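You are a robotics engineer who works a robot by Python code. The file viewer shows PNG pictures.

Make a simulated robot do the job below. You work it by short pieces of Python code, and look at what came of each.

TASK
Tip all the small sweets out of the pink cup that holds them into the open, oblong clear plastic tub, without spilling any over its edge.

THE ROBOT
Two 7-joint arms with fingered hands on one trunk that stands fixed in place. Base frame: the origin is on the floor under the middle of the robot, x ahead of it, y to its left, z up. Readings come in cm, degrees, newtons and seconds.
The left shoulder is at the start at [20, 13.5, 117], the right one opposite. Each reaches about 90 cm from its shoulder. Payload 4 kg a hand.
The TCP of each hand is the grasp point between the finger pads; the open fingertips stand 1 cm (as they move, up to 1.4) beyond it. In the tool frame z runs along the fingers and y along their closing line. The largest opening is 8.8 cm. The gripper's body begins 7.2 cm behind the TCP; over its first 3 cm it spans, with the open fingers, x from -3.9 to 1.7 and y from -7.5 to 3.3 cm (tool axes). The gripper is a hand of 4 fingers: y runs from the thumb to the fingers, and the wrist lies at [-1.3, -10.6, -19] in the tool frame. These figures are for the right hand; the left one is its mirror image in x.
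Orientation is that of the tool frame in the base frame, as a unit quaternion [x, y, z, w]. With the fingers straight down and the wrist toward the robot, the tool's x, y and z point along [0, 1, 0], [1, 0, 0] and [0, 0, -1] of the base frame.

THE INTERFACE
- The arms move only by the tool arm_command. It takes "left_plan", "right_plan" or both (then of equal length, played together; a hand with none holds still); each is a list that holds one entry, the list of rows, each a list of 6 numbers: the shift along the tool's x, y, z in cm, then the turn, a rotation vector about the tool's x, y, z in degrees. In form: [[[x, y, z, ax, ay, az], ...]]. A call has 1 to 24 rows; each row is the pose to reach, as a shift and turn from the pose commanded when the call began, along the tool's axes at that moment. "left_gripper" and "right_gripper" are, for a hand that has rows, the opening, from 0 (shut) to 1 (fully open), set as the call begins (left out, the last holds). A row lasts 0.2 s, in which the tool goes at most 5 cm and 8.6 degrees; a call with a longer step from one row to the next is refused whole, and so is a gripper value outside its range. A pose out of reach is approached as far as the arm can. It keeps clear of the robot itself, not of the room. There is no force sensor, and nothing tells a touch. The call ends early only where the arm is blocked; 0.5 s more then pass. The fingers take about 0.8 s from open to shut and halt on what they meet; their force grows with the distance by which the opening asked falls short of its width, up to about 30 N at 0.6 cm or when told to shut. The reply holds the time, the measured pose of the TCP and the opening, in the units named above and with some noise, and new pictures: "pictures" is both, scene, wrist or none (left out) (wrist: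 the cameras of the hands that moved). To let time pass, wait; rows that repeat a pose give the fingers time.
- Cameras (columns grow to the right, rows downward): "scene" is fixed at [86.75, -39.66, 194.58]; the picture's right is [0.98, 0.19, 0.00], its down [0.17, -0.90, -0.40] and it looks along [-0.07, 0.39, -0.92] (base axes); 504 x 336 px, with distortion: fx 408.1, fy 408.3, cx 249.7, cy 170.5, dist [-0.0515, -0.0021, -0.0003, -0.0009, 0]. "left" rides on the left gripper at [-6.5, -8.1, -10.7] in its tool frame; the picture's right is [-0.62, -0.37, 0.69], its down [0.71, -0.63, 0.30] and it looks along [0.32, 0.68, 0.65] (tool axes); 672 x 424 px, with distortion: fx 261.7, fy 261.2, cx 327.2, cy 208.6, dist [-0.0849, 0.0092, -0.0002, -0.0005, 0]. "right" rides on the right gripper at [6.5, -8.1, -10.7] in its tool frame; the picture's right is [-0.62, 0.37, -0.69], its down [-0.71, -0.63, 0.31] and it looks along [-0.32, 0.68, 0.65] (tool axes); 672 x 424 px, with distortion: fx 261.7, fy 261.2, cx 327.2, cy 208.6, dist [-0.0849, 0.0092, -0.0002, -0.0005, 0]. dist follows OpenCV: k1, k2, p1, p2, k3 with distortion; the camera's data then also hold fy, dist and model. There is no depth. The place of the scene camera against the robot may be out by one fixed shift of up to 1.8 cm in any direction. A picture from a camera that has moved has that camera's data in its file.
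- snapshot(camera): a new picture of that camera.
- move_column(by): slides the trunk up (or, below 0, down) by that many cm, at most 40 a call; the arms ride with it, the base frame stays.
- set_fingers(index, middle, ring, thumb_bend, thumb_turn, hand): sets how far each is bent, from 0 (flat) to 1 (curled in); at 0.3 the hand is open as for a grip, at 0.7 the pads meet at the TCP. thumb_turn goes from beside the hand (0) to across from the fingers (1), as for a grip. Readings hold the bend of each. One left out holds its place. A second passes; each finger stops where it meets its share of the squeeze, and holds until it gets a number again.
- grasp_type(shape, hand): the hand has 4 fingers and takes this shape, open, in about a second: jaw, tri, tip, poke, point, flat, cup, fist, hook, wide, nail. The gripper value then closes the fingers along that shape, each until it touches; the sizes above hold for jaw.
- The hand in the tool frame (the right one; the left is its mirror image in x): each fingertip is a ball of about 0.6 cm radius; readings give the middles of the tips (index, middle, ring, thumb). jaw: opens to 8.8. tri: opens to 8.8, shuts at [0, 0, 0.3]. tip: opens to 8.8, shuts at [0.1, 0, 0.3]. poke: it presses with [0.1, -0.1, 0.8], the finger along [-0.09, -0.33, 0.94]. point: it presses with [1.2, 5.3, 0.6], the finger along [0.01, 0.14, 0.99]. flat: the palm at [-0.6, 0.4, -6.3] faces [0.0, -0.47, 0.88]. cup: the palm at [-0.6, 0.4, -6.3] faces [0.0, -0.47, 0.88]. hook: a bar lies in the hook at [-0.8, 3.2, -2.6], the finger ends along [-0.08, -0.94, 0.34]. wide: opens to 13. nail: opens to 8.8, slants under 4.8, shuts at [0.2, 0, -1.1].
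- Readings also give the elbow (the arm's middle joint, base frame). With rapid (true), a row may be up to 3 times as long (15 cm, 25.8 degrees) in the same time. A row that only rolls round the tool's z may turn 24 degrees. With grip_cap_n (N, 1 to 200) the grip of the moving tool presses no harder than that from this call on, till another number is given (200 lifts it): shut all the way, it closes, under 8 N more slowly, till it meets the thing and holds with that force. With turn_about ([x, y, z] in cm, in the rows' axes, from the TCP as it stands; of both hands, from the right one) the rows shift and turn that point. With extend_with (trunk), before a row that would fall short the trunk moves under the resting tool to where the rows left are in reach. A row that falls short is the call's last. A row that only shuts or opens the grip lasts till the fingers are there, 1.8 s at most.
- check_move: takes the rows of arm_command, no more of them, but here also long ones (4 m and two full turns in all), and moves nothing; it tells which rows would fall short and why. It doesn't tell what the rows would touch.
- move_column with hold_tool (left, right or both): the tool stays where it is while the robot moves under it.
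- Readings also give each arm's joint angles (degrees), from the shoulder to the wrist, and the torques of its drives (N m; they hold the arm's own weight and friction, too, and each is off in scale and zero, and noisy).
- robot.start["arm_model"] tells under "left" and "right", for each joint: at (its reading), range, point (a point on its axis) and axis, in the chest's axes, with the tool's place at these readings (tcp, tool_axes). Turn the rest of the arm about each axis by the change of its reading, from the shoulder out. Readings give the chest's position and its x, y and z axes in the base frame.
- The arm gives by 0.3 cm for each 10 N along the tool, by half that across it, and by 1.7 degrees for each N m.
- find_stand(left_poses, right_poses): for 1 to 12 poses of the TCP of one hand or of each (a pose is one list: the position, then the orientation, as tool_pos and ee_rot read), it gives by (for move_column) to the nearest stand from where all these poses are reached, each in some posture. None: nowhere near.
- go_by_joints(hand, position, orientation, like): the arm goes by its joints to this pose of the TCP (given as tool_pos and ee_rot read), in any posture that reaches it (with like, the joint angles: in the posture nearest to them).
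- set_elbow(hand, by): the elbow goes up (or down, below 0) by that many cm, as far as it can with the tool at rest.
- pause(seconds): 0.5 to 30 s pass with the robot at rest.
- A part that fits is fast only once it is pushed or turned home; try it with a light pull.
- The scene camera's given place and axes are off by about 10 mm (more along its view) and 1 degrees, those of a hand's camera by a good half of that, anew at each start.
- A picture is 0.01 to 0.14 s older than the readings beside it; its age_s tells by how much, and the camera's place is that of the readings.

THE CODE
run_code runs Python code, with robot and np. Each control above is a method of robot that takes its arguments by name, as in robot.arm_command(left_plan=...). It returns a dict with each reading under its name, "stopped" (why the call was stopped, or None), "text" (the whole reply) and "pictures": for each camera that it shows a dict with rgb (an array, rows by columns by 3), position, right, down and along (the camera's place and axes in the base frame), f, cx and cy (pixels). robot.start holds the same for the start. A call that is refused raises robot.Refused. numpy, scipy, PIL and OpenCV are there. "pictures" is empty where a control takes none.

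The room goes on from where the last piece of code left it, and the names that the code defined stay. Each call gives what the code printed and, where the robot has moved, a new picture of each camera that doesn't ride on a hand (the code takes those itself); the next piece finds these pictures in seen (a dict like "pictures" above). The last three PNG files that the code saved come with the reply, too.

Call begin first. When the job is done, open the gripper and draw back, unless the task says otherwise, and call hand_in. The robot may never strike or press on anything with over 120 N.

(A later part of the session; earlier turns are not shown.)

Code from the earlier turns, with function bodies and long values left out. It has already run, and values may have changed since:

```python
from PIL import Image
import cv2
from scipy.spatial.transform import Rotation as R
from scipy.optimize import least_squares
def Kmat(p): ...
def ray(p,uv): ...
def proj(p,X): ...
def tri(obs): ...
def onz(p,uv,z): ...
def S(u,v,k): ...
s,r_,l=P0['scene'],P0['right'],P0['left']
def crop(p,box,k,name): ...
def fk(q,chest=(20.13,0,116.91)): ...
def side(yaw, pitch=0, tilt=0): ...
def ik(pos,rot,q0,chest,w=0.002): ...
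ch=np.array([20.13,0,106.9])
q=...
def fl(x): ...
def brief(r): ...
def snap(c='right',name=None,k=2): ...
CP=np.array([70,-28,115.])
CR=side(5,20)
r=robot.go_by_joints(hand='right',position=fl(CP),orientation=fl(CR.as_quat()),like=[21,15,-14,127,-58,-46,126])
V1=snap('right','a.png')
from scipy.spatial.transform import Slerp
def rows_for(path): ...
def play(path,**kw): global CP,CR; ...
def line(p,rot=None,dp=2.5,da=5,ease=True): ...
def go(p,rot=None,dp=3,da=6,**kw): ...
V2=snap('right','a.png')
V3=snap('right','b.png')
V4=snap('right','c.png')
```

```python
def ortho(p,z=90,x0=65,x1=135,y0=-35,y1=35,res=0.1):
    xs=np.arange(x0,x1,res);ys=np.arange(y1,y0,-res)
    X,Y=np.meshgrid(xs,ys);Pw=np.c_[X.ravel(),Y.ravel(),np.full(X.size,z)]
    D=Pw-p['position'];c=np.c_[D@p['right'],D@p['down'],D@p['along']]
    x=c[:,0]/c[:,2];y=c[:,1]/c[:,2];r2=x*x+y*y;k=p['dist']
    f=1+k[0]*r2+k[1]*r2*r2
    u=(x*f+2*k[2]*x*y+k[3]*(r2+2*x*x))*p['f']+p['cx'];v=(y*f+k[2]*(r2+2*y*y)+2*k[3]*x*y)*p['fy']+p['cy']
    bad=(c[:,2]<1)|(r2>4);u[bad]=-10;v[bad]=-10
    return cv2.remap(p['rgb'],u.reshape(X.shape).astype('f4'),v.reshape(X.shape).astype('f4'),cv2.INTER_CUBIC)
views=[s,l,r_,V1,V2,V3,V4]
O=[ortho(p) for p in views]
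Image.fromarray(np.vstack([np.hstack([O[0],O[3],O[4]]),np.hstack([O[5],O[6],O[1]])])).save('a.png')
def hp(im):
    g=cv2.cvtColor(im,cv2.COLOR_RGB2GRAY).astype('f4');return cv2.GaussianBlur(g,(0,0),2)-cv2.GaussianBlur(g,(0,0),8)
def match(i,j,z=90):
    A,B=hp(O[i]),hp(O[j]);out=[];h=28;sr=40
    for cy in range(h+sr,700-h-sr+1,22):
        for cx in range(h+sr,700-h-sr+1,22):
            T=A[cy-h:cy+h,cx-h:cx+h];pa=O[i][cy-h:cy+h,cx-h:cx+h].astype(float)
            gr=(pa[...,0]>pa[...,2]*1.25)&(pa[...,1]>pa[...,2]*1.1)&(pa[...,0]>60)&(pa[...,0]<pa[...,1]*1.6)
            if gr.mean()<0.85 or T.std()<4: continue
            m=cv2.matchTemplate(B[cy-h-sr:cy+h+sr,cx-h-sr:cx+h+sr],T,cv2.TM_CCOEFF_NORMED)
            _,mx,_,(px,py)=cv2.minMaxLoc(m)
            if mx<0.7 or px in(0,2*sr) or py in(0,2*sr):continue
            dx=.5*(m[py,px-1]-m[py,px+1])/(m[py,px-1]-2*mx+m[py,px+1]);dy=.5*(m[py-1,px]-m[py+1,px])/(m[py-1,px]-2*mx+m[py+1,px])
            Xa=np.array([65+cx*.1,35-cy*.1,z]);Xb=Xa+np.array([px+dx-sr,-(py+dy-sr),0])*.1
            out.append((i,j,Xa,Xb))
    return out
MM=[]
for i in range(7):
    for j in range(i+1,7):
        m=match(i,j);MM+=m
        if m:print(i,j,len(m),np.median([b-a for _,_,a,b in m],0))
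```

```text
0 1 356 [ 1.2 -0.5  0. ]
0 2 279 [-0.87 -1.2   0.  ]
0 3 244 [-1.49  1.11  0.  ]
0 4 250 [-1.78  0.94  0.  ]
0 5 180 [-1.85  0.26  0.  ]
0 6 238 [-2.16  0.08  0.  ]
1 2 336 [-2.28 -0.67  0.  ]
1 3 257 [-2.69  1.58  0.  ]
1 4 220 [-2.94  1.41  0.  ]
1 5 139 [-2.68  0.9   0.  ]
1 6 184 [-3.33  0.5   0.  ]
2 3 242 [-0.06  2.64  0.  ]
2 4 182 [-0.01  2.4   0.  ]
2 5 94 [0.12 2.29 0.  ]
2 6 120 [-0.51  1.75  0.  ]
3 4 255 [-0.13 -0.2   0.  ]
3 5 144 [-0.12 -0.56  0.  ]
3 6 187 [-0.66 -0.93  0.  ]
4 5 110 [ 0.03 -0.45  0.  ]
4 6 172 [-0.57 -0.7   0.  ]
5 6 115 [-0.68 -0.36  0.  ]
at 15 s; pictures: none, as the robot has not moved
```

```python
kind=['scene','left','right','right','right','right','right']
def corr(p,d):
    A=np.array([p['right'],p['down'],p['along']]).T
    A2=A@R.from_rotvec(np.radians(d[3:6])).as_matrix()
    q=dict(p);q['position']=p['position']+A@d[:3];q['right'],q['down'],q['along']=A2.T
    return q
def camdir(p,X):
    D=X-p['position'];A=np.array([p['right'],p['down'],p['along']]).T;c=D@A;return c/np.linalg.norm(c,axis=1)[:,None]
I=np.array([m[0] for m in MM]);J=np.array([m[1] for m in MM])
DA=np.array([camdir(views[m[0]],m[2][None])[0] for m in MM]);DB=np.array([camdir(views[m[1]],m[3][None])[0] for m in MM])
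off={'scene':0,'left':6,'right':12}
def cams(x): return [corr(corr(p,x[off[k]:off[k]+6]),x[19+6*i:25+6*i]) for i,(p,k) in enumerate(zip(views,kind))]
def res(x):
    C=cams(x);Ps=np.array([c['position'] for c in C]);As=np.array([np.array([c['right'],c['down'],c['along']]).T for c in C])
    def hit(I,D):
        d=np.einsum('nij,nj->ni',As[I],D);o=Ps[I];return o+d*((x[18]-o[:,2])/d[:,2])[:,None]
    e=(hit(I,DA)-hit(J,DB))[:,:2].ravel()/0.15
    e=np.sign(e)*np.sqrt(2*(np.sqrt(1+e*e)-1))
    return np.r_[e,x[0:3]/1.5,x[3:6]/1,x[6:9]/.5,x[9:12]/.6,x[12:15]/.5,x[15:18]/.6,(x[19:].reshape(-1,6)/[.06,.06,.06,.1,.1,.1]).ravel()]
x0=np.zeros(19+42);x0[18]=90
o=least_squares(res,x0);XC=o.x
print(XC[:18].reshape(3,6),XC[18]);print(XC[19:].reshape(-1,6));print(np.sqrt(np.mean(o.fun[:2*len(MM)]**2))*.15)
print(np.sqrt(np.diag(np.linalg.inv(o.jac.T@o.jac)))[:19])
CV=cams(XC);ZT=XC[18]
def cal(p,k): return corr(p,XC[off[k]:off[k]+6])
```

```text
[[ 3.87  2.11  6.56  0.18 -2.73  0.85]
 [ 1.39 -2.47  1.66 -0.04  0.82  0.8 ]
 [ 0.52 -1.33  1.05  0.12  0.36 -0.48]] 92.25039183957182
[[ 0.01  0.    0.01  0.   -0.03  0.01]
 [ 0.02 -0.04  0.02 -0.    0.02  0.02]
 [ 0.04 -0.59  1.23 -0.01 -0.36 -0.31]
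 [-0.66 -0.13  0.42  0.25  0.3   0.01]
 [-0.18  0.05 -0.18  0.27  0.07  0.02]
 [ 0.86  0.06 -0.67 -0.17  0.1  -0.19]
 [-0.05  0.58 -0.79 -0.33 -0.1   0.46]]
0.3613913851975122
[0.22 0.21 0.15 0.14 0.15 0.12 0.11 0.12 0.15 0.11 0.11 0.11 0.06 0.07 0.16 0.06 0.06 0.07 0.12]
at 15 s; pictures: none, as the robot has not moved
```

```python
def rawres(x):
    C=cams(x);Ps=np.array([c['position'] for c in C]);As=np.array([np.array([c['right'],c['down'],c['along']]).T for c in C])
    def hit(I,D):
        d=np.einsum('nij,nj->ni',As[I],D);o=Ps[I];return o+d*((x[18]-o[:,2])/d[:,2])[:,None]
    return (hit(I,DA)-hit(J,DB))[:,:2]
E=rawres(XC)
for i in range(7):
    for j in range(i+1,7):
        k=(I==i)&(J==j)
        # homography residual
        a=np.array([m[2][:2] for m,kk in zip(MM,k) if kk]);b=np.array([m[3][:2] for m,kk in zip(MM,k) if kk])
        H,_=cv2.findHomography(a,b,0);e=cv2.perspectiveTransform(a[None],H)[0]-b
        print(i,j,E[k].mean(0),E[k].std(0),'H res',e.std(0))
for p in views: print(p['position'],p['right'],p['down'],p['along'],p['f'],p['cx'],p['cy'],p['dist'])
import os;print(os.getcwd())
```

```text
0 1 [-0.01  0.01] [0.09 0.07] H res [0.03 0.02]
0 2 [-0.38 -0.29] [1.16 1.06] H res [1.04 0.9 ]
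0 3 [-0.33 -0.17] [1.32 0.82] H res [1.3  0.98]
0 4 [-0.58 -0.14] [1.49 1.12] H res [1.41 1.28]
0 5 [-0.76 -0.12] [1.58 1.43] H res [1.44 1.52]
0 6 [-0.39  0.07] [1.17 1.  ] H res [1.08 1.09]
1 2 [-0.03 -0.24] [0.72 0.9 ] H res [0.66 0.85]
1 3 [-0.25 -0.13] [1.01 0.86] H res [0.83 0.93]
1 4 [-0.62  0.01] [1.53 0.98] H res [1.16 1.1 ]
1 5 [-1.26 -0.01] [2.   1.66] H res [1.39 1.73]
1 6 [-0.65  0.22] [1.51 1.1 ] H res [1.09 1.16]
2 3 [ 0.04 -0.02] [0.61 0.69] H res [0.64 0.72]
2 4 [-0.05  0.1 ] [1.09 1.13] H res [1.15 1.16]
2 5 [-0.48  0.28] [1.82 1.76] H res [1.77 1.81]
2 6 [-0.2   0.47] [1.25 1.38] H res [1.28 1.37]
3 4 [ 0.18 -0.24] [0.58 0.86] H res [0.53 0.77]
3 5 [ 0.02 -0.69] [1.49 1.56] H res [1.57 1.46]
3 6 [ 0.   -0.16] [0.79 0.86] H res [0.79 0.89]
4 5 [ 0.16 -0.02] [0.58 0.76] H res [0.46 0.74]
4 6 [ 0.13 -0.18] [0.43 0.73] H res [0.45 0.68]
5 6 [ 0.   -0.21] [0.2  0.68] H res [0.19 0.71]
[ 86.75 -39.66 194.58] [0.98 0.19 0.  ] [ 0.17 -0.9  -0.4 ] [-0.07  0.39 -0.92] 408.1 249.7 170.5 [-0.05 -0.   -0.   -0.    0.  ]
[ 43.14   4.2  139.05] [-0.37 -0.62 -0.69] [-0.63  0.71 -0.3 ] [ 0.68  0.32 -0.65] 261.7 327.2 208.6 [-0.08  0.01 -0.   -0.    0.  ]
[ 35.81 -29.24 142.5 ] [ 0.37 -0.62  0.69] [-0.63 -0.71 -0.31] [ 0.68 -0.32 -0.65] 261.7 327.2 208.6 [-0.08  0.01 -0.   -0.    0.  ]
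[ 59.62 -28.77 125.77] [-0.47 -0.75 -0.47] [-0.43  0.65 -0.62] [ 0.78 -0.09 -0.63] 261.7 327.2 208.6 [-0.08  0.01 -0.   -0.    0.  ]
[ 74.33 -25.96 120.72] [-0.5  -0.75 -0.42] [-0.48  0.65 -0.59] [ 0.72 -0.09 -0.69] 261.7 327.2 208.6 [-0.08  0.01 -0.   -0.    0.  ]
[ 89.19 -13.95 120.24] [-0.52 -0.76 -0.39] [-0.51  0.64 -0.57] [ 0.68 -0.1  -0.72] 261.7 327.2 208.6 [-0.08  0.01 -0.   -0.    0.  ]
[ 84.08 -30.55 121.56] [-0.06 -0.9  -0.42] [-0.74  0.32 -0.59] [ 0.67  0.28 -0.69] 261.7 327.2 208.6 [-0.08  0.01 -0.   -0.    0.  ]
/workdir/runs/start0
at 15 s; pictures: none, as the robot has not moved
```

View /workdir/runs/start0/a.png

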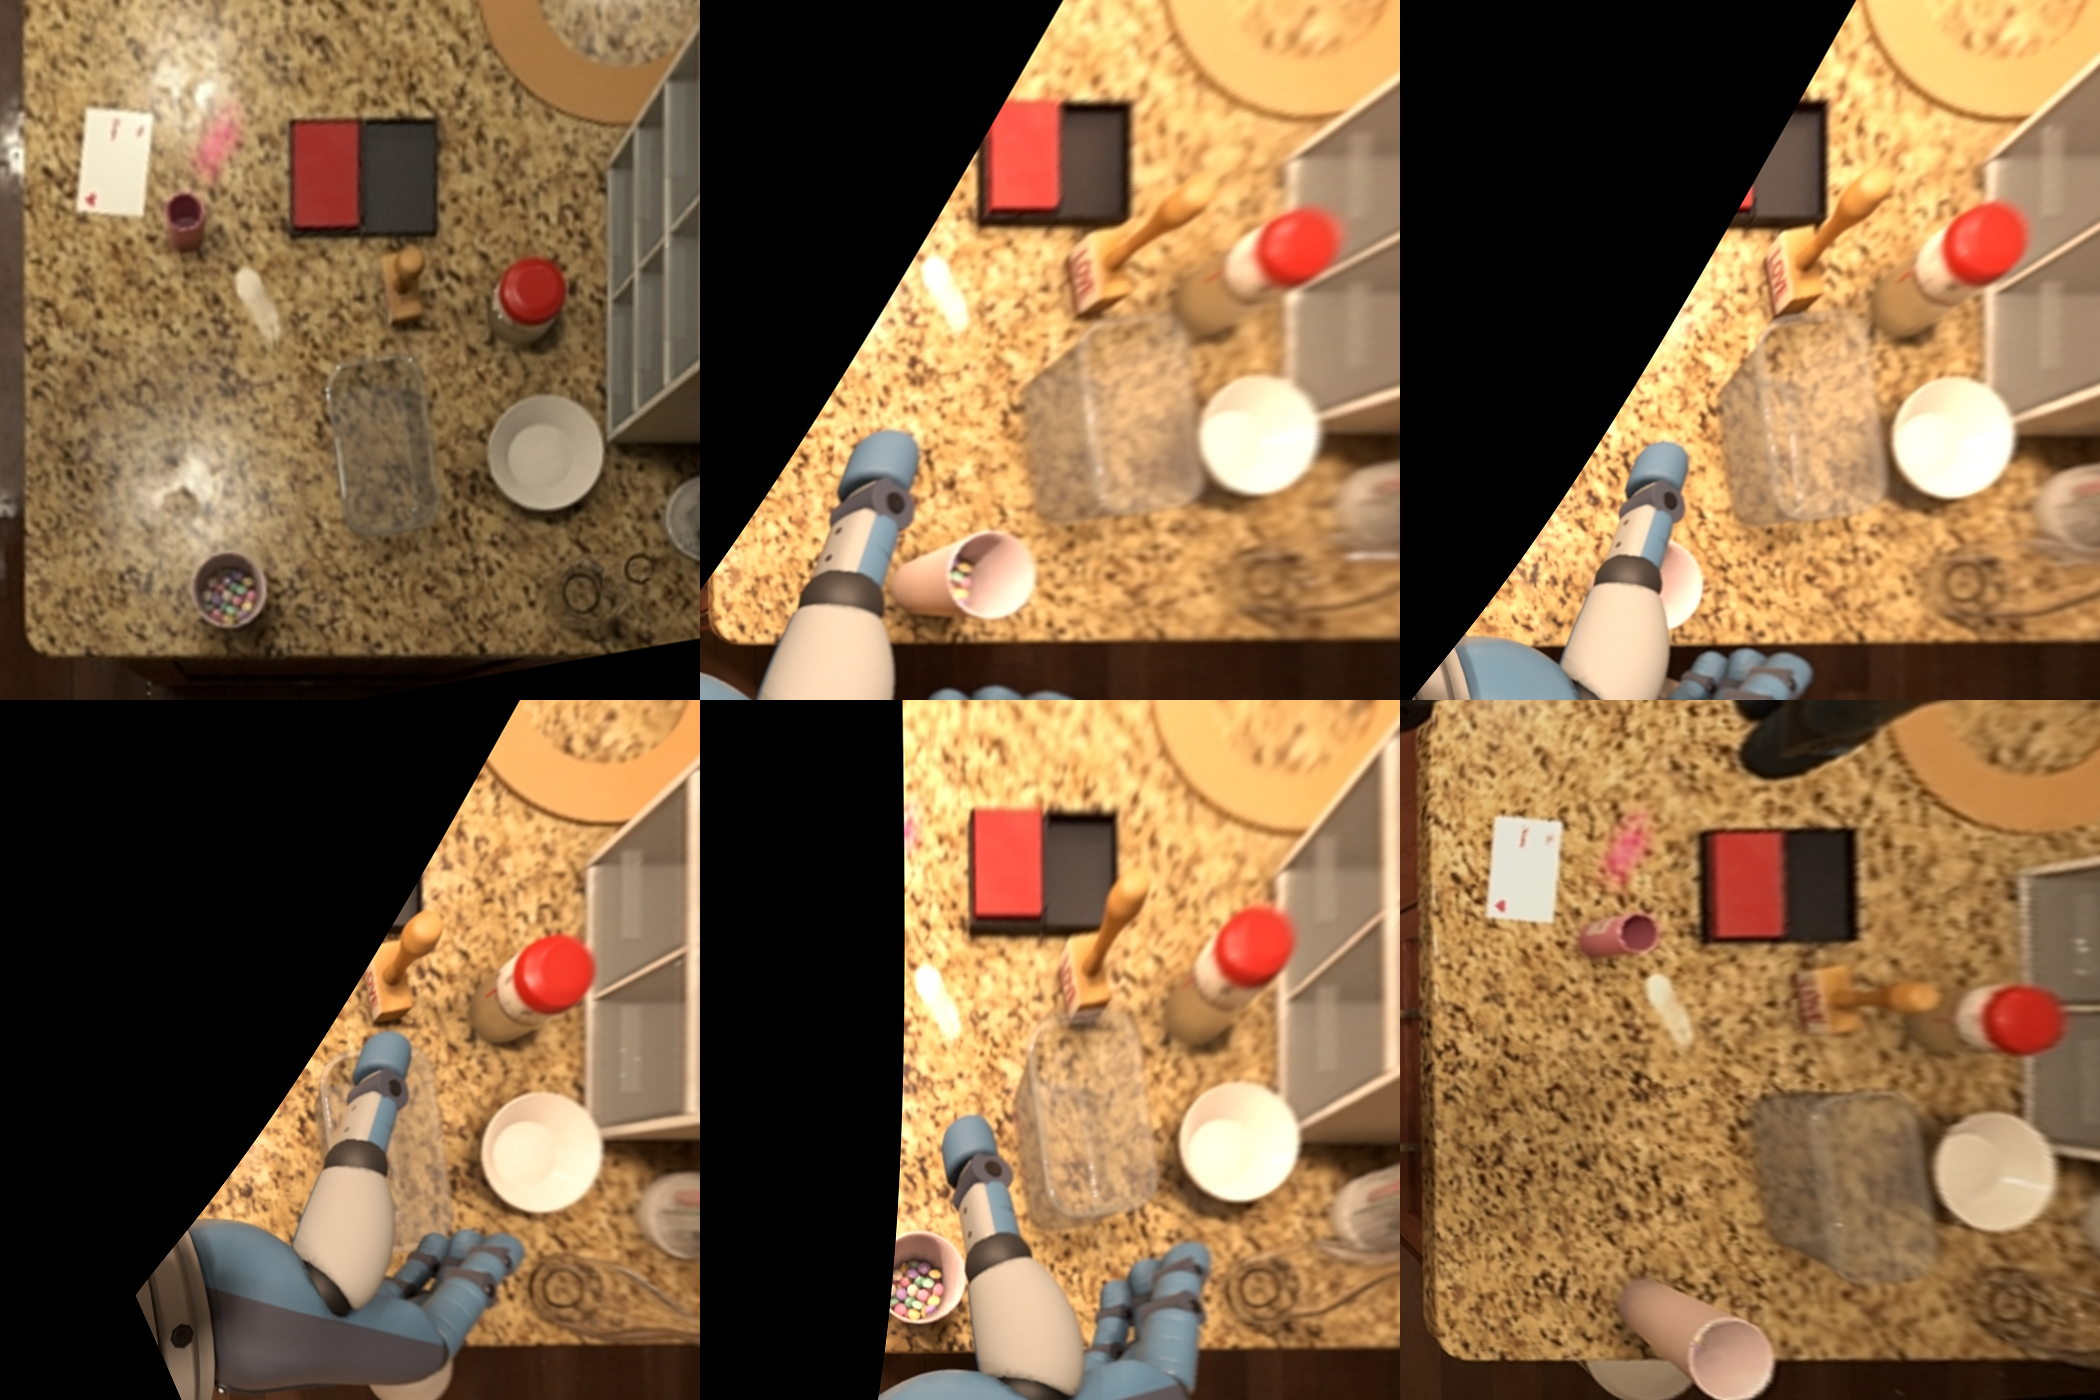

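```python
keep=np.zeros(len(MM),bool)
A_=np.array([m[2][:2] for m in MM]);B_=np.array([m[3][:2] for m in MM])
for i in range(7):
    for j in range(i+1,7):
        k=np.where((I==i)&(J==j))[0]
        H,inl=cv2.findHomography(A_[k],B_[k],cv2.RANSAC,0.12);keep[k[inl.ravel()>0]]=True
        print(i,j,len(k),inl.sum(),np.median((B_-A_)[k[inl.ravel()>0]],0))
I,J,DA,DB=I[keep],J[keep],DA[keep],DB[keep]
o=least_squares(res,x0);XC=o.x
print(XC[:18].reshape(3,6),XC[18]);print(XC[19:].reshape(-1,6));print(rawres(XC).std(0))
print(np.sqrt(np.diag(np.linalg.inv(o.jac.T@o.jac)))[:19])
CV=cams(XC);ZT=XC[18]
```

```text
0 1 356 351 [ 1.2 -0.5]
0 2 279 215 [-0.91 -1.18]
0 3 244 166 [-1.63  1.09]
0 4 250 132 [-1.91  0.85]
0 5 180 64 [-1.97  0.24]
0 6 238 141 [-2.23  0.08]
1 2 336 265 [-2.23 -0.69]
1 3 257 180 [-2.75  1.56]
1 4 220 129 [-3.18  1.36]
1 5 139 55 [-2.94  0.88]
1 6 184 121 [-3.41  0.59]
2 3 242 169 [-0.05  2.55]
2 4 182 102 [0.01 2.32]
2 5 94 18 [0.05 2.1 ]
2 6 120 52 [-0.56  1.81]
3 4 255 176 [-0.1  -0.24]
3 5 144 61 [-0.09 -0.62]
3 6 187 126 [-0.64 -0.93]
4 5 110 75 [ 0.05 -0.43]
4 6 172 113 [-0.48 -0.73]
5 6 115 62 [-0.68 -0.46]
[[ 1.56 -0.73  2.47 -0.43 -1.09  0.54]
 [ 0.33 -0.17 -0.14 -0.19  0.1   0.82]
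 [-0.22 -0.49  0.27  0.93  0.21 -0.1 ]] 91.00873550028633
[[ 0.   -0.    0.   -0.   -0.01  0.01]
 [ 0.   -0.   -0.   -0.01  0.    0.02]
 [-0.   -0.01 -0.04 -0.04 -0.04 -0.03]
 [ 0.03 -0.06  0.07 -0.02  0.07 -0.04]
 [-0.05 -0.01  0.02  0.1   0.03  0.03]
 [ 0.03  0.05 -0.03 -0.02  0.   -0.04]
 [-0.01  0.01 -0.02  0.01 -0.06  0.07]]
[0.04 0.03]
[0.22 0.22 0.16 0.14 0.14 0.12 0.12 0.12 0.15 0.12 0.11 0.11 0.06 0.07 0.16 0.06 0.07 0.08 0.12]
at 15 s; pictures: none, as the robot has not moved
```

```python
from PIL import ImageDraw
cs,cl,cr,c1,c2,c3,c4=CV
print('cup rim',tri([(cs,S(798,842,3)),(cr,S(537,248,2)),(cl,S(953,45,2)),(c1,S(614,546,2))]))
def circ(c,rad,rot=None,n=60):
    t=np.linspace(0,2*np.pi,n);P=np.c_[rad*np.cos(t),rad*np.sin(t),0*t]
    return (P if rot is None else rot.apply(P))+c
def rrect(c,L,W,rr,yaw):
    pts=[]
    for sx,sy,a0 in [(1,1,0),(-1,1,90),(-1,-1,180),(1,-1,270)]:
        for a in np.radians(np.linspace(a0,a0+90,7)):
            pts.append([sx*(W/2-rr)+rr*np.cos(a),sy*(L/2-rr)+rr*np.sin(a),0])
    pts.append(pts[0]);pts=np.array(pts)
    pts=np.vstack([np.linspace(a,b,4) for a,b in zip(pts[:-1],pts[1:])])
    return R.from_euler('z',yaw,degrees=True).apply(pts)+c
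def overlay(p,curves,box=None,k=4,pts=None,center=None,hw=None):
    if center is not None:
        u,v=proj(p,np.array(center,float))[0];box=(int(u-hw),int(v-hw),int(u+hw),int(v+hw))
    if box is None: box=(0,0,p['rgb'].shape[1],p['rgb'].shape[0])
    im=Image.fromarray(p['rgb']).crop(box);im=im.resize((int(im.width*k),int(im.height*k)),Image.BICUBIC);d=ImageDraw.Draw(im)
    for c in curves:
        uv=(proj(p,c)-box[:2]+.5)*k-.5
        for q in uv: d.ellipse([q[0]-1,q[1]-1,q[0]+1,q[1]+1],fill=(0,255,255))
    if pts is not None:
        for q in (proj(p,pts)-box[:2]+.5)*k-.5: d.ellipse([q[0]-3,q[1]-3,q[0]+3,q[1]+3],fill=(0,255,0))
    return im
def grid(ims,nc,name):
    w=max(i.width for i in ims);h=max(i.height for i in ims);nr=-(-len(ims)//nc)
    G=Image.new('RGB',(w*nc,h*nr))
    for n,i in enumerate(ims):G.paste(i,(n%nc*w,n//nc*h))
    G.save(name)
cupc=tri([(cs,S(798,842,3)),(cr,S(537,248,2)),(cl,S(953,45,2)),(c1,S(614,546,2))])[0]
cur=[circ(cupc,3.5),circ([cupc[0],cupc[1],ZT],2.8)]
grid([overlay(p,cur,center=cupc-[0,0,3],hw=h,k=500/(2*h)) for p,h in [(cs,25),(cl,36),(cr,30),(c1,45),(c2,70),(c4,70)]],3,'a.png')
print([onz(cs,(S(*uv,7)[0]+230,S(*uv,7)[1]+180),96.5) for uv in [(600,400),(858,400),(730,175),(730,632)]])
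tb=dict(c=np.array([101.7,-10.3]),L=16.3,W=9.1,yaw=7,H=5.7)
def tubcurves(): return [rrect(np.r_[tb['c'],ZT+tb['H']],tb['L'],tb['W'],2,tb['yaw']),rrect(np.r_[tb['c'],ZT],tb['L']-1.5,tb['W']-1.5,1.5,tb['yaw'])]
grid([overlay(p,tubcurves(),center=np.r_[tb['c'],94],hw=h,k=600/(2*h)) for p,h in [(cs,45),(cl,45),(c1,60),(c2,80),(c3,110),(c4,80)]],3,'b.png')
r=robot.pause(seconds=0.5)
def tips(r): return R.from_quat(r['right_ee_rot']).apply(r['right_fingertips'])+r['right_tool_pos']
sc=cal(snap('scene'),'scene')
grid([overlay(c4,[],pts=tips(r),box=(230,150,480,400),k=3),overlay(sc,[],pts=tips(r),box=(220,230,345,336),k=6)],2,'c.png')
```

```text
cup rim (array([ 87.03, -24.79,  98.35]), [0.08, 0.09, 0.12, 0.11])
[array([ 96.98, -12.31,  96.5 ]), array([105.66, -10.73,  96.5 ]), array([100.44,  -3.48,  96.5 ]), array([102.24, -19.32,  96.5 ])]
at 15 s; pictures: scene, a.png, b.png, c.png
```

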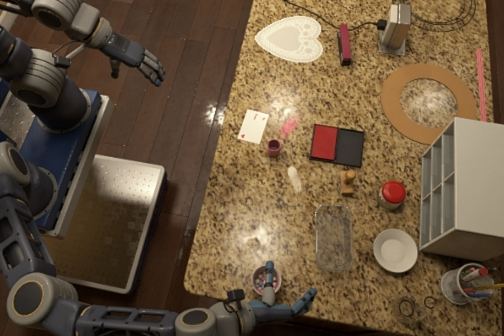

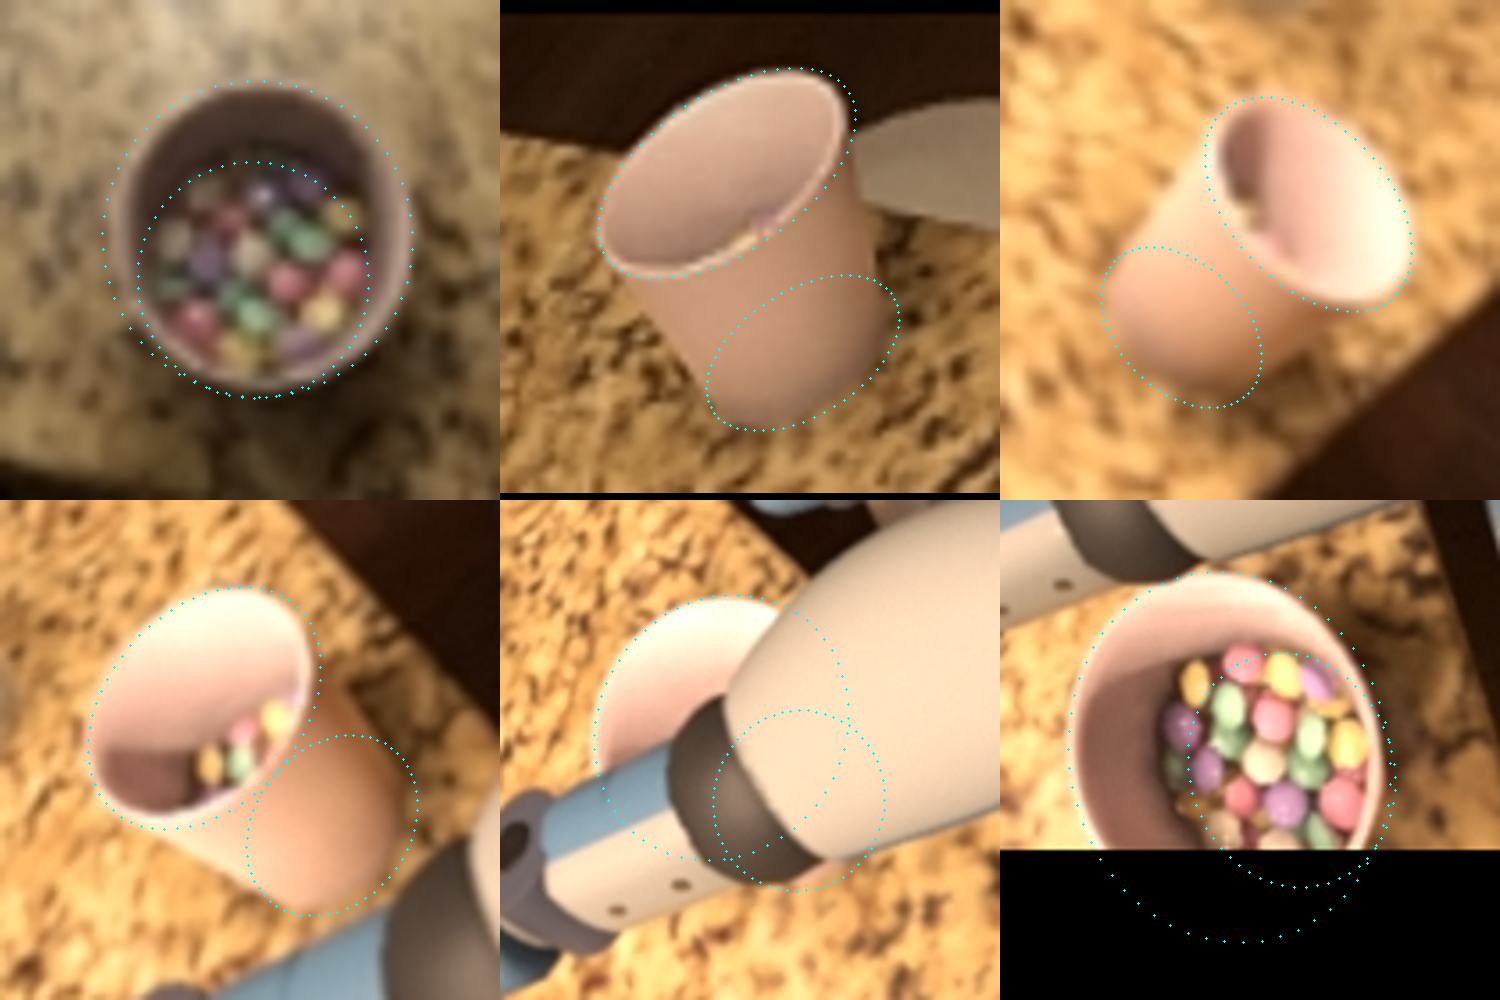

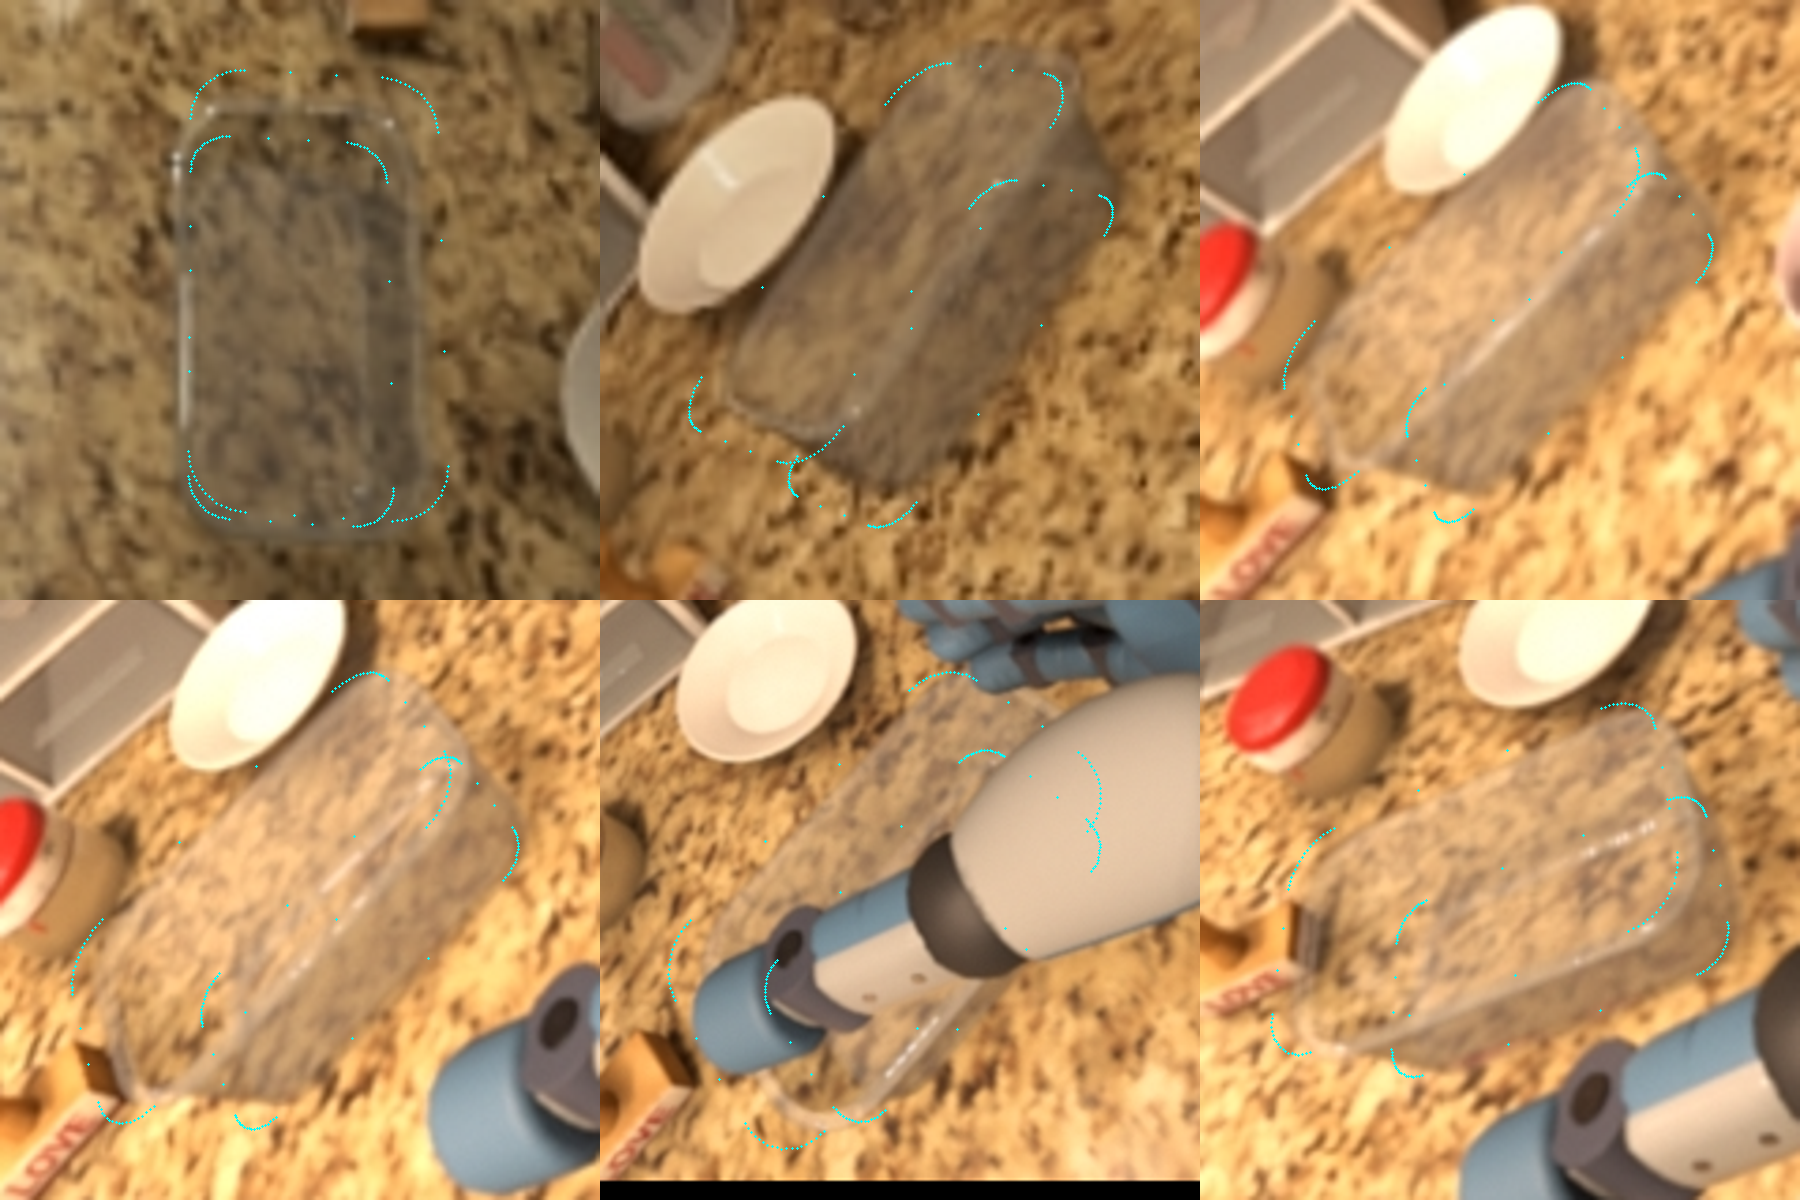

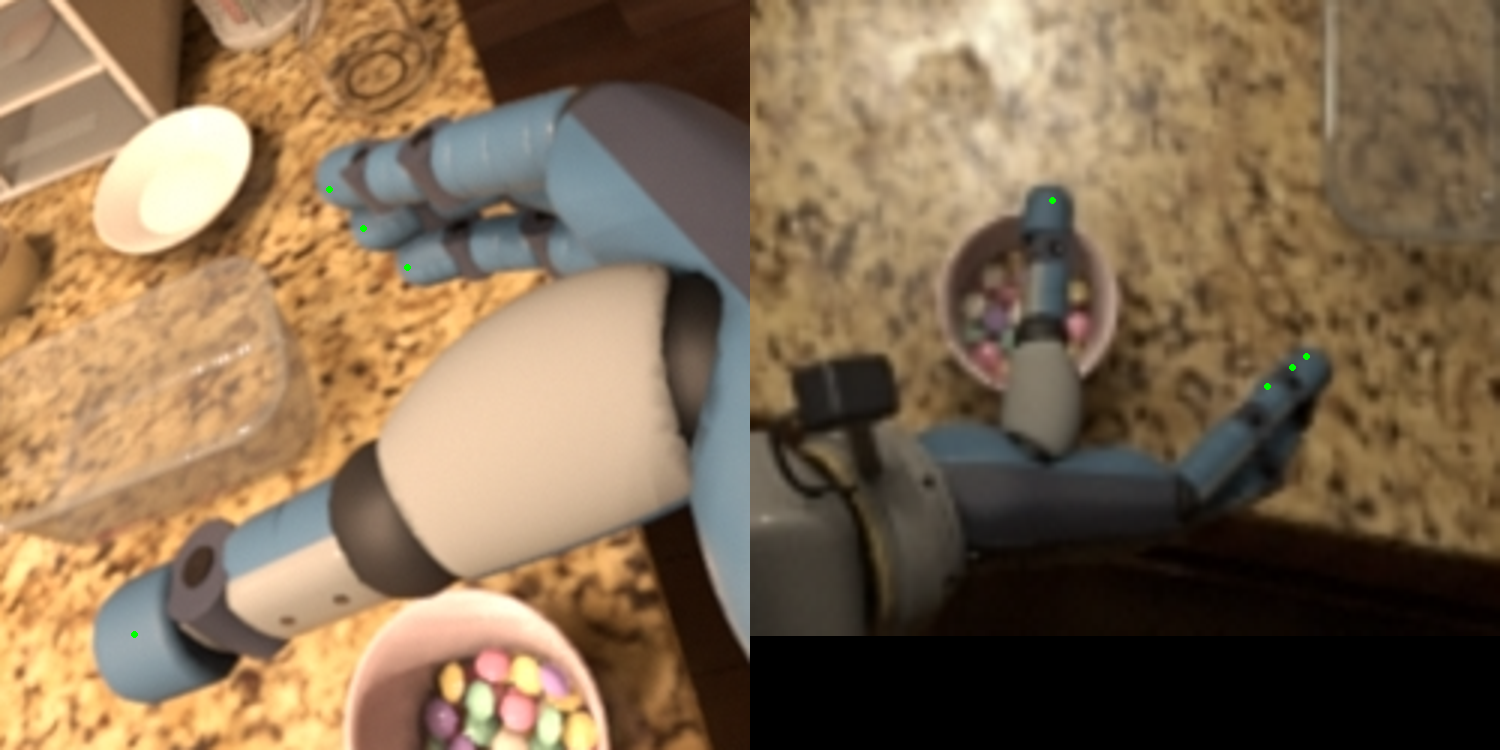

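```python
tb=dict(c=np.array([101.35,-11.4]),L=15.9,W=8.8,yaw=7.5,H=5.5)
grid([overlay(p,tubcurves(),center=np.r_[tb['c'],94],hw=h,k=600/(2*h)) for p,h in [(cs,45),(cl,45),(c1,60),(c2,80),(c3,110),(c4,80)]],3,'b.png')
G=side(7.5)*R.from_euler('y',-10,degrees=True)
go([72,-30,116],side(25,15))
CP=np.array([70,-30,114.]);CR=G
q,e=ik(CP,G,[21,15,-14,127,-58,-46,126],ch);print(q,e)
r=robot.go_by_joints(hand='right',position=fl(CP),orientation=fl(CR.as_quat()),like=fl(q));brief(r)
# left observer
LP=np.array(r['left_tool_pos']);LR=R.from_quat(r['left_ee_rot'])
def goL(p,rot,n=20):
    global LP,LR
    sl=Slerp([0,1],R.concatenate([LR,rot]));rows=[]
    for i in range(1,n+1):
        t=i/n;t=t*t*(3-2*t)
        rows.append(fl(np.r_[LR.inv().apply((np.array(p)-LP)*t),np.degrees((LR.inv()*sl(t)).as_rotvec())]))
    r=robot.arm_command(left_plan=[rows]);LP=np.array(p,float);LR=rot
    print(r['stopped'],r['left_tool_pos'],r['left_joint angles'],r['chest position']);return r
LP0,LR0=LP.copy(),LR
goL([78,16,110],R.from_euler('z',-30,degrees=True)*LR)
L1=snap('left','a.png')
```

```text
stopped None t 18.2 pos [71.96, -30.17, 115.91] rot [0.694, 0.348, 0.509, -0.371] w 8.8 q [91.7, 74.1, 99.1, 107.9, -52.5, 19.7, 69.9] chest [20.05, 0.03, 106.95]
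[ 24.58  19.14 -14.74 125.97 -54.04 -62.09 115.44] 0.0004574608485830093
stopped None t 22.3 pos [70.01, -30.1, 114.09] rot [0.71, 0.29, 0.595, -0.242] w 8.8 q [27.5, 18.6, -11.5, 126.2, -54.0, -61.3, 114.5] chest [20.06, 0.06, 106.92]
None [78.01, 16.1, 110.15] [4.9, 26.0, -7.7, 86.2, 39.0, 45.0, -63.2] [20.1, 0.07, 106.91]
at 27 s; pictures: scene, b.png, a.png
```

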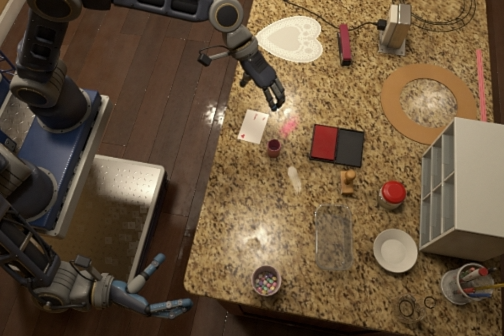

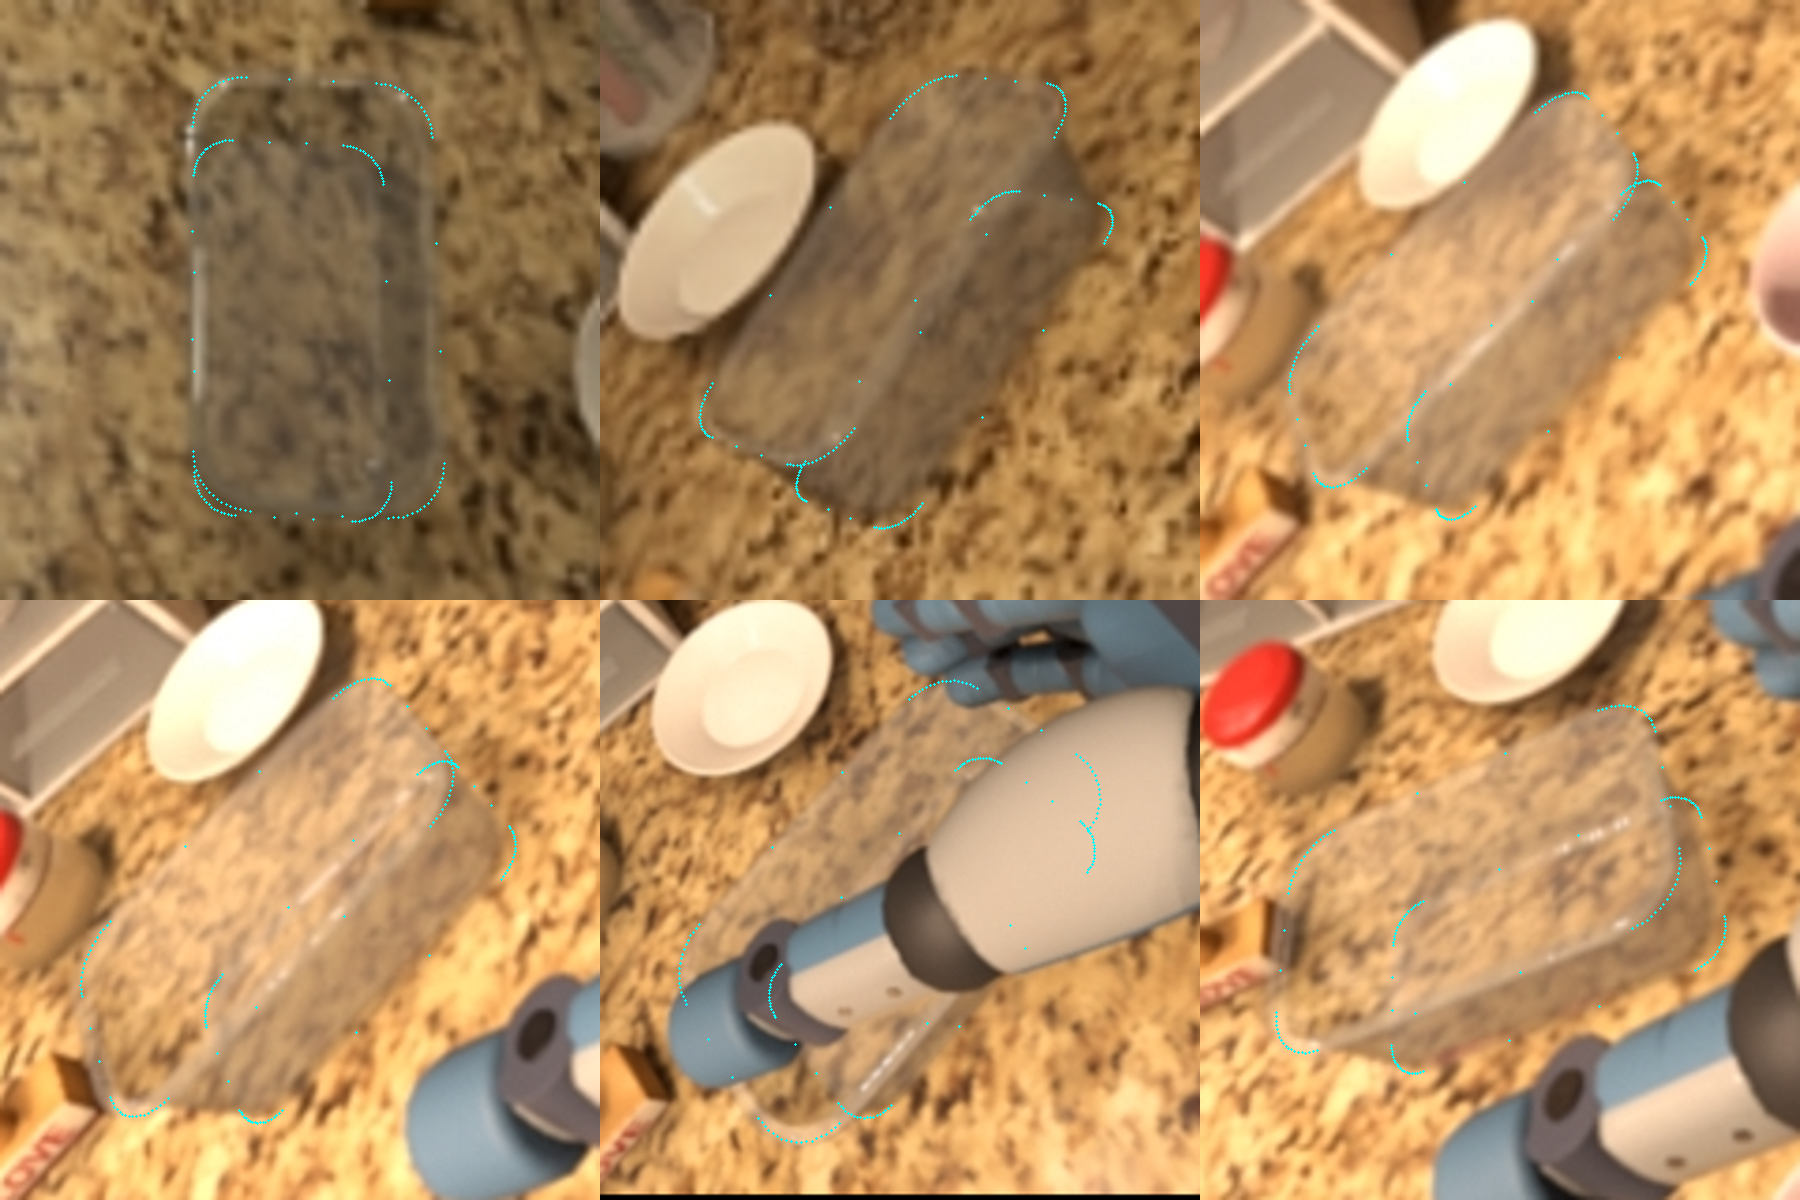

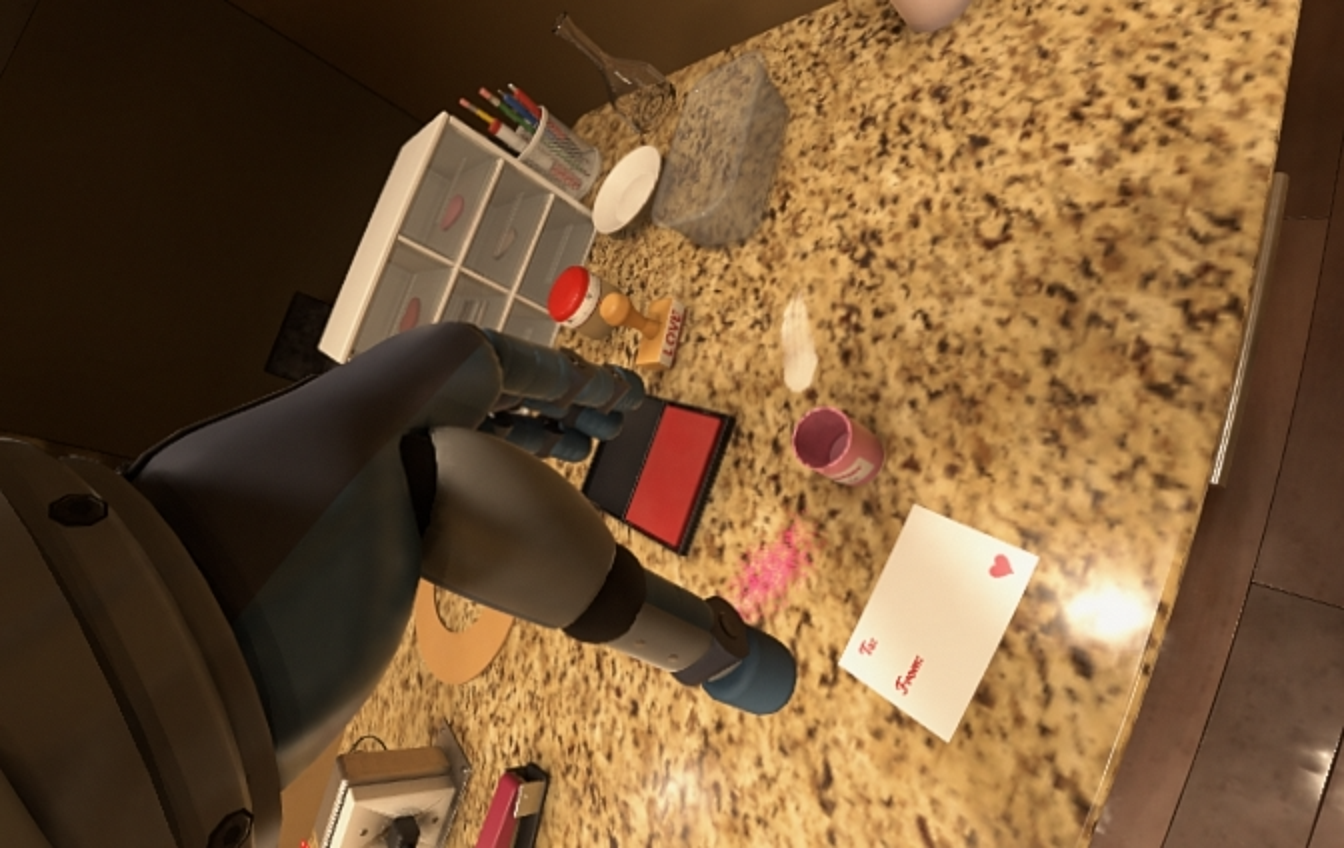

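```python
goL([80,12,112],R.from_euler('z',-50,degrees=True)*LR0,n=12)
ZR=ZT+tb['H'];yw=np.radians(tb['yaw']);fv=np.array([np.cos(yw),np.sin(yw),0]);dv=np.array([-np.sin(yw),np.cos(yw),0])
o_=G.apply([0,0.3,-0.5]);GP=np.array([cupc[0]-o_[0],cupc[1]-o_[1],96.0]);print('GP',GP)
cupT=dict(top=G.inv().apply(cupc-GP),ax=G.inv().apply([0,0,1.]))
def cupcurves(p,rot):
    ax=rot.apply(cupT['ax']);top=rot.apply(cupT['top'])+p
    rr=R.align_vectors([ax],[[0,0,1]])[0]
    return [circ(top,3.38,rr),circ(top-7.35*ax,2.7,rr)]
# hand as balls in the tool frame
HB=[([0,-4.0,0.2],1.0),([0,-3.6,-2],1.0),([0,-2.3,-5],1.4),([-2.3,3.8,0],.7),([-2.7,4.5,-3],.8),([-3.1,3,-5.5],1),([-2.8,-1,-8],1.2),([-2.5,-3.5,-9.5],1.5)]
def pourpose(th,along=-2.0,clear=0.9,dz=0):
    rot=R.from_rotvec(-fv*np.radians(th))*G
    ax=G.apply(cupT['ax']);ld=dv-ax*(ax@dv);ld/=np.linalg.norm(ld)
    lipT=cupT['top']+3.38*G.inv().apply(ld)
    low=min(np.vstack(cupcurves(np.zeros(3),rot))[:,2].min(),min(rot.apply(c)[2]-q for c,q in HB))
    lip=rot.apply(lipT)
    p=np.r_[tb['c']+along*dv[:2]-lip[:2],ZR+clear-low+dz]
    return p,rot,p+lip
for th in range(0,141,15):
    p,rot,lip=pourpose(th);print(th,p,lip,'wrist',p+rot.apply([-1.3,-10.6,-19]),'cam',p+rot.apply([6.5,-8.1,-10.7]))
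go(pourpose(0,dz=6)[0],G,right_gripper=0.73)
for a,b in [(0,45),(45,90),(90,130)]:
    r=play([pourpose(t,dz=6)[:2] for t in np.linspace(a,b,10)[1:]]);brief(r);print(r['right_elbow'],r['right_fingertips'])
    if b==90: D1=cal(snap('left','a.png'),'left')
D2=snap('left','b.png')
```

```text
None [79.79, 12.15, 112.2] [6.7, 32.3, -2.0, 71.8, 37.4, 60.0, -72.9] [20.23, -0.01, 107.02]
GP [ 87.17 -24.23  96.  ]
0 [102.19 -16.18 102.41] [101.61 -13.38 104.76] wrist [ 81.24 -21.84 104.43] cam [ 89.8  -16.96 110.67]
15 [102.26 -16.68 102.8 ] [101.61 -13.38 104.33] wrist [ 81.23 -21.73 105.49] cam [ 89.6  -15.38 110.56]
30 [102.3  -16.96 102.82] [101.61 -13.38 103.43] wrist [ 81.17 -21.24 106.01] cam [ 89.38 -13.77 109.56]
45 [102.3  -17.   102.47] [101.61 -13.38 102.13] wrist [ 81.06 -20.41 105.94] cam [ 89.18 -12.24 107.72]
60 [102.27 -16.78 101.78] [101.61 -13.38 100.49] wrist [ 80.91 -19.29 105.29] cam [ 89.01 -10.89 105.19]
75 [102.22 -16.34 101.62] [101.61 -13.38  99.48] wrist [ 80.73 -17.95 104.93] cam [ 88.86  -9.83 102.95]
90 [102.13 -15.68 101.73] [101.61 -13.38  98.88] wrist [ 80.54 -16.49 104.61] cam [ 88.77  -9.11 100.89]
105 [102.02 -14.88 101.6 ] [101.61 -13.38  98.25] wrist [ 80.35 -15.01 103.87] cam [88.73 -8.8  98.66]
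120 [101.9  -13.96 101.26] [101.61 -13.38  97.63] wrist [ 80.16 -13.61 102.75] cam [88.74 -8.9  96.41]
135 [101.78 -13.01 101.08] [101.61 -13.38  97.41] wrist [ 80.   -12.38 101.69] cam [88.81 -9.42 94.65]
stopped None t 33.7 pos [102.13, -16.1, 108.36] rot [0.71, 0.29, 0.595, -0.242] w 6.34 q [6.7, 56.7, -2.0, 63.9, -34.1, -27.0, 114.5] chest [20.26, 0.0, 107.01]
stopped None t 36.0 pos [102.27, -17.04, 108.42] rot [0.717, 0.506, 0.476, 0.059] w 6.34 q [-7.1, 57.8, -27.8, 64.6, -23.0, -30.4, 81.5] chest [20.26, 0.0, 106.98]
[52.29, -11.36, 123.21] [[0.5, 3.79, 0.32], [-0.96, 3.84, 0.32], [-2.24, 3.86, 0.04], [0.05, -3.83, 0.36]]
stopped None t 38.3 pos [102.03, -15.67, 107.75] rot [0.616, 0.644, 0.283, 0.354] w 6.34 q [-22.1, 65.5, -52.6, 68.1, -6.0, -36.1, 45.2] chest [20.28, 0.0, 107.09]
[52.84, -3.49, 120.0] [[0.5, 3.79, 0.32], [-0.96, 3.84, 0.32], [-2.24, 3.86, 0.04], [0.05, -3.83, 0.36]]
stopped None t 40.3 pos [101.87, -13.36, 107.07] rot [0.448, 0.688, 0.075, 0.567] w 6.34 q [-31.8, 77.4, -71.9, 70.5, 5.6, -40.4, 18.2] chest [20.16, 0.08, 107.11]
[51.88, 2.26, 113.91] [[0.5, 3.79, 0.32], [-0.96, 3.84, 0.32], [-2.24, 3.86, 0.04], [0.05, -3.83, 0.36]]
at 40 s; pictures: scene, a.png, b.png
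```

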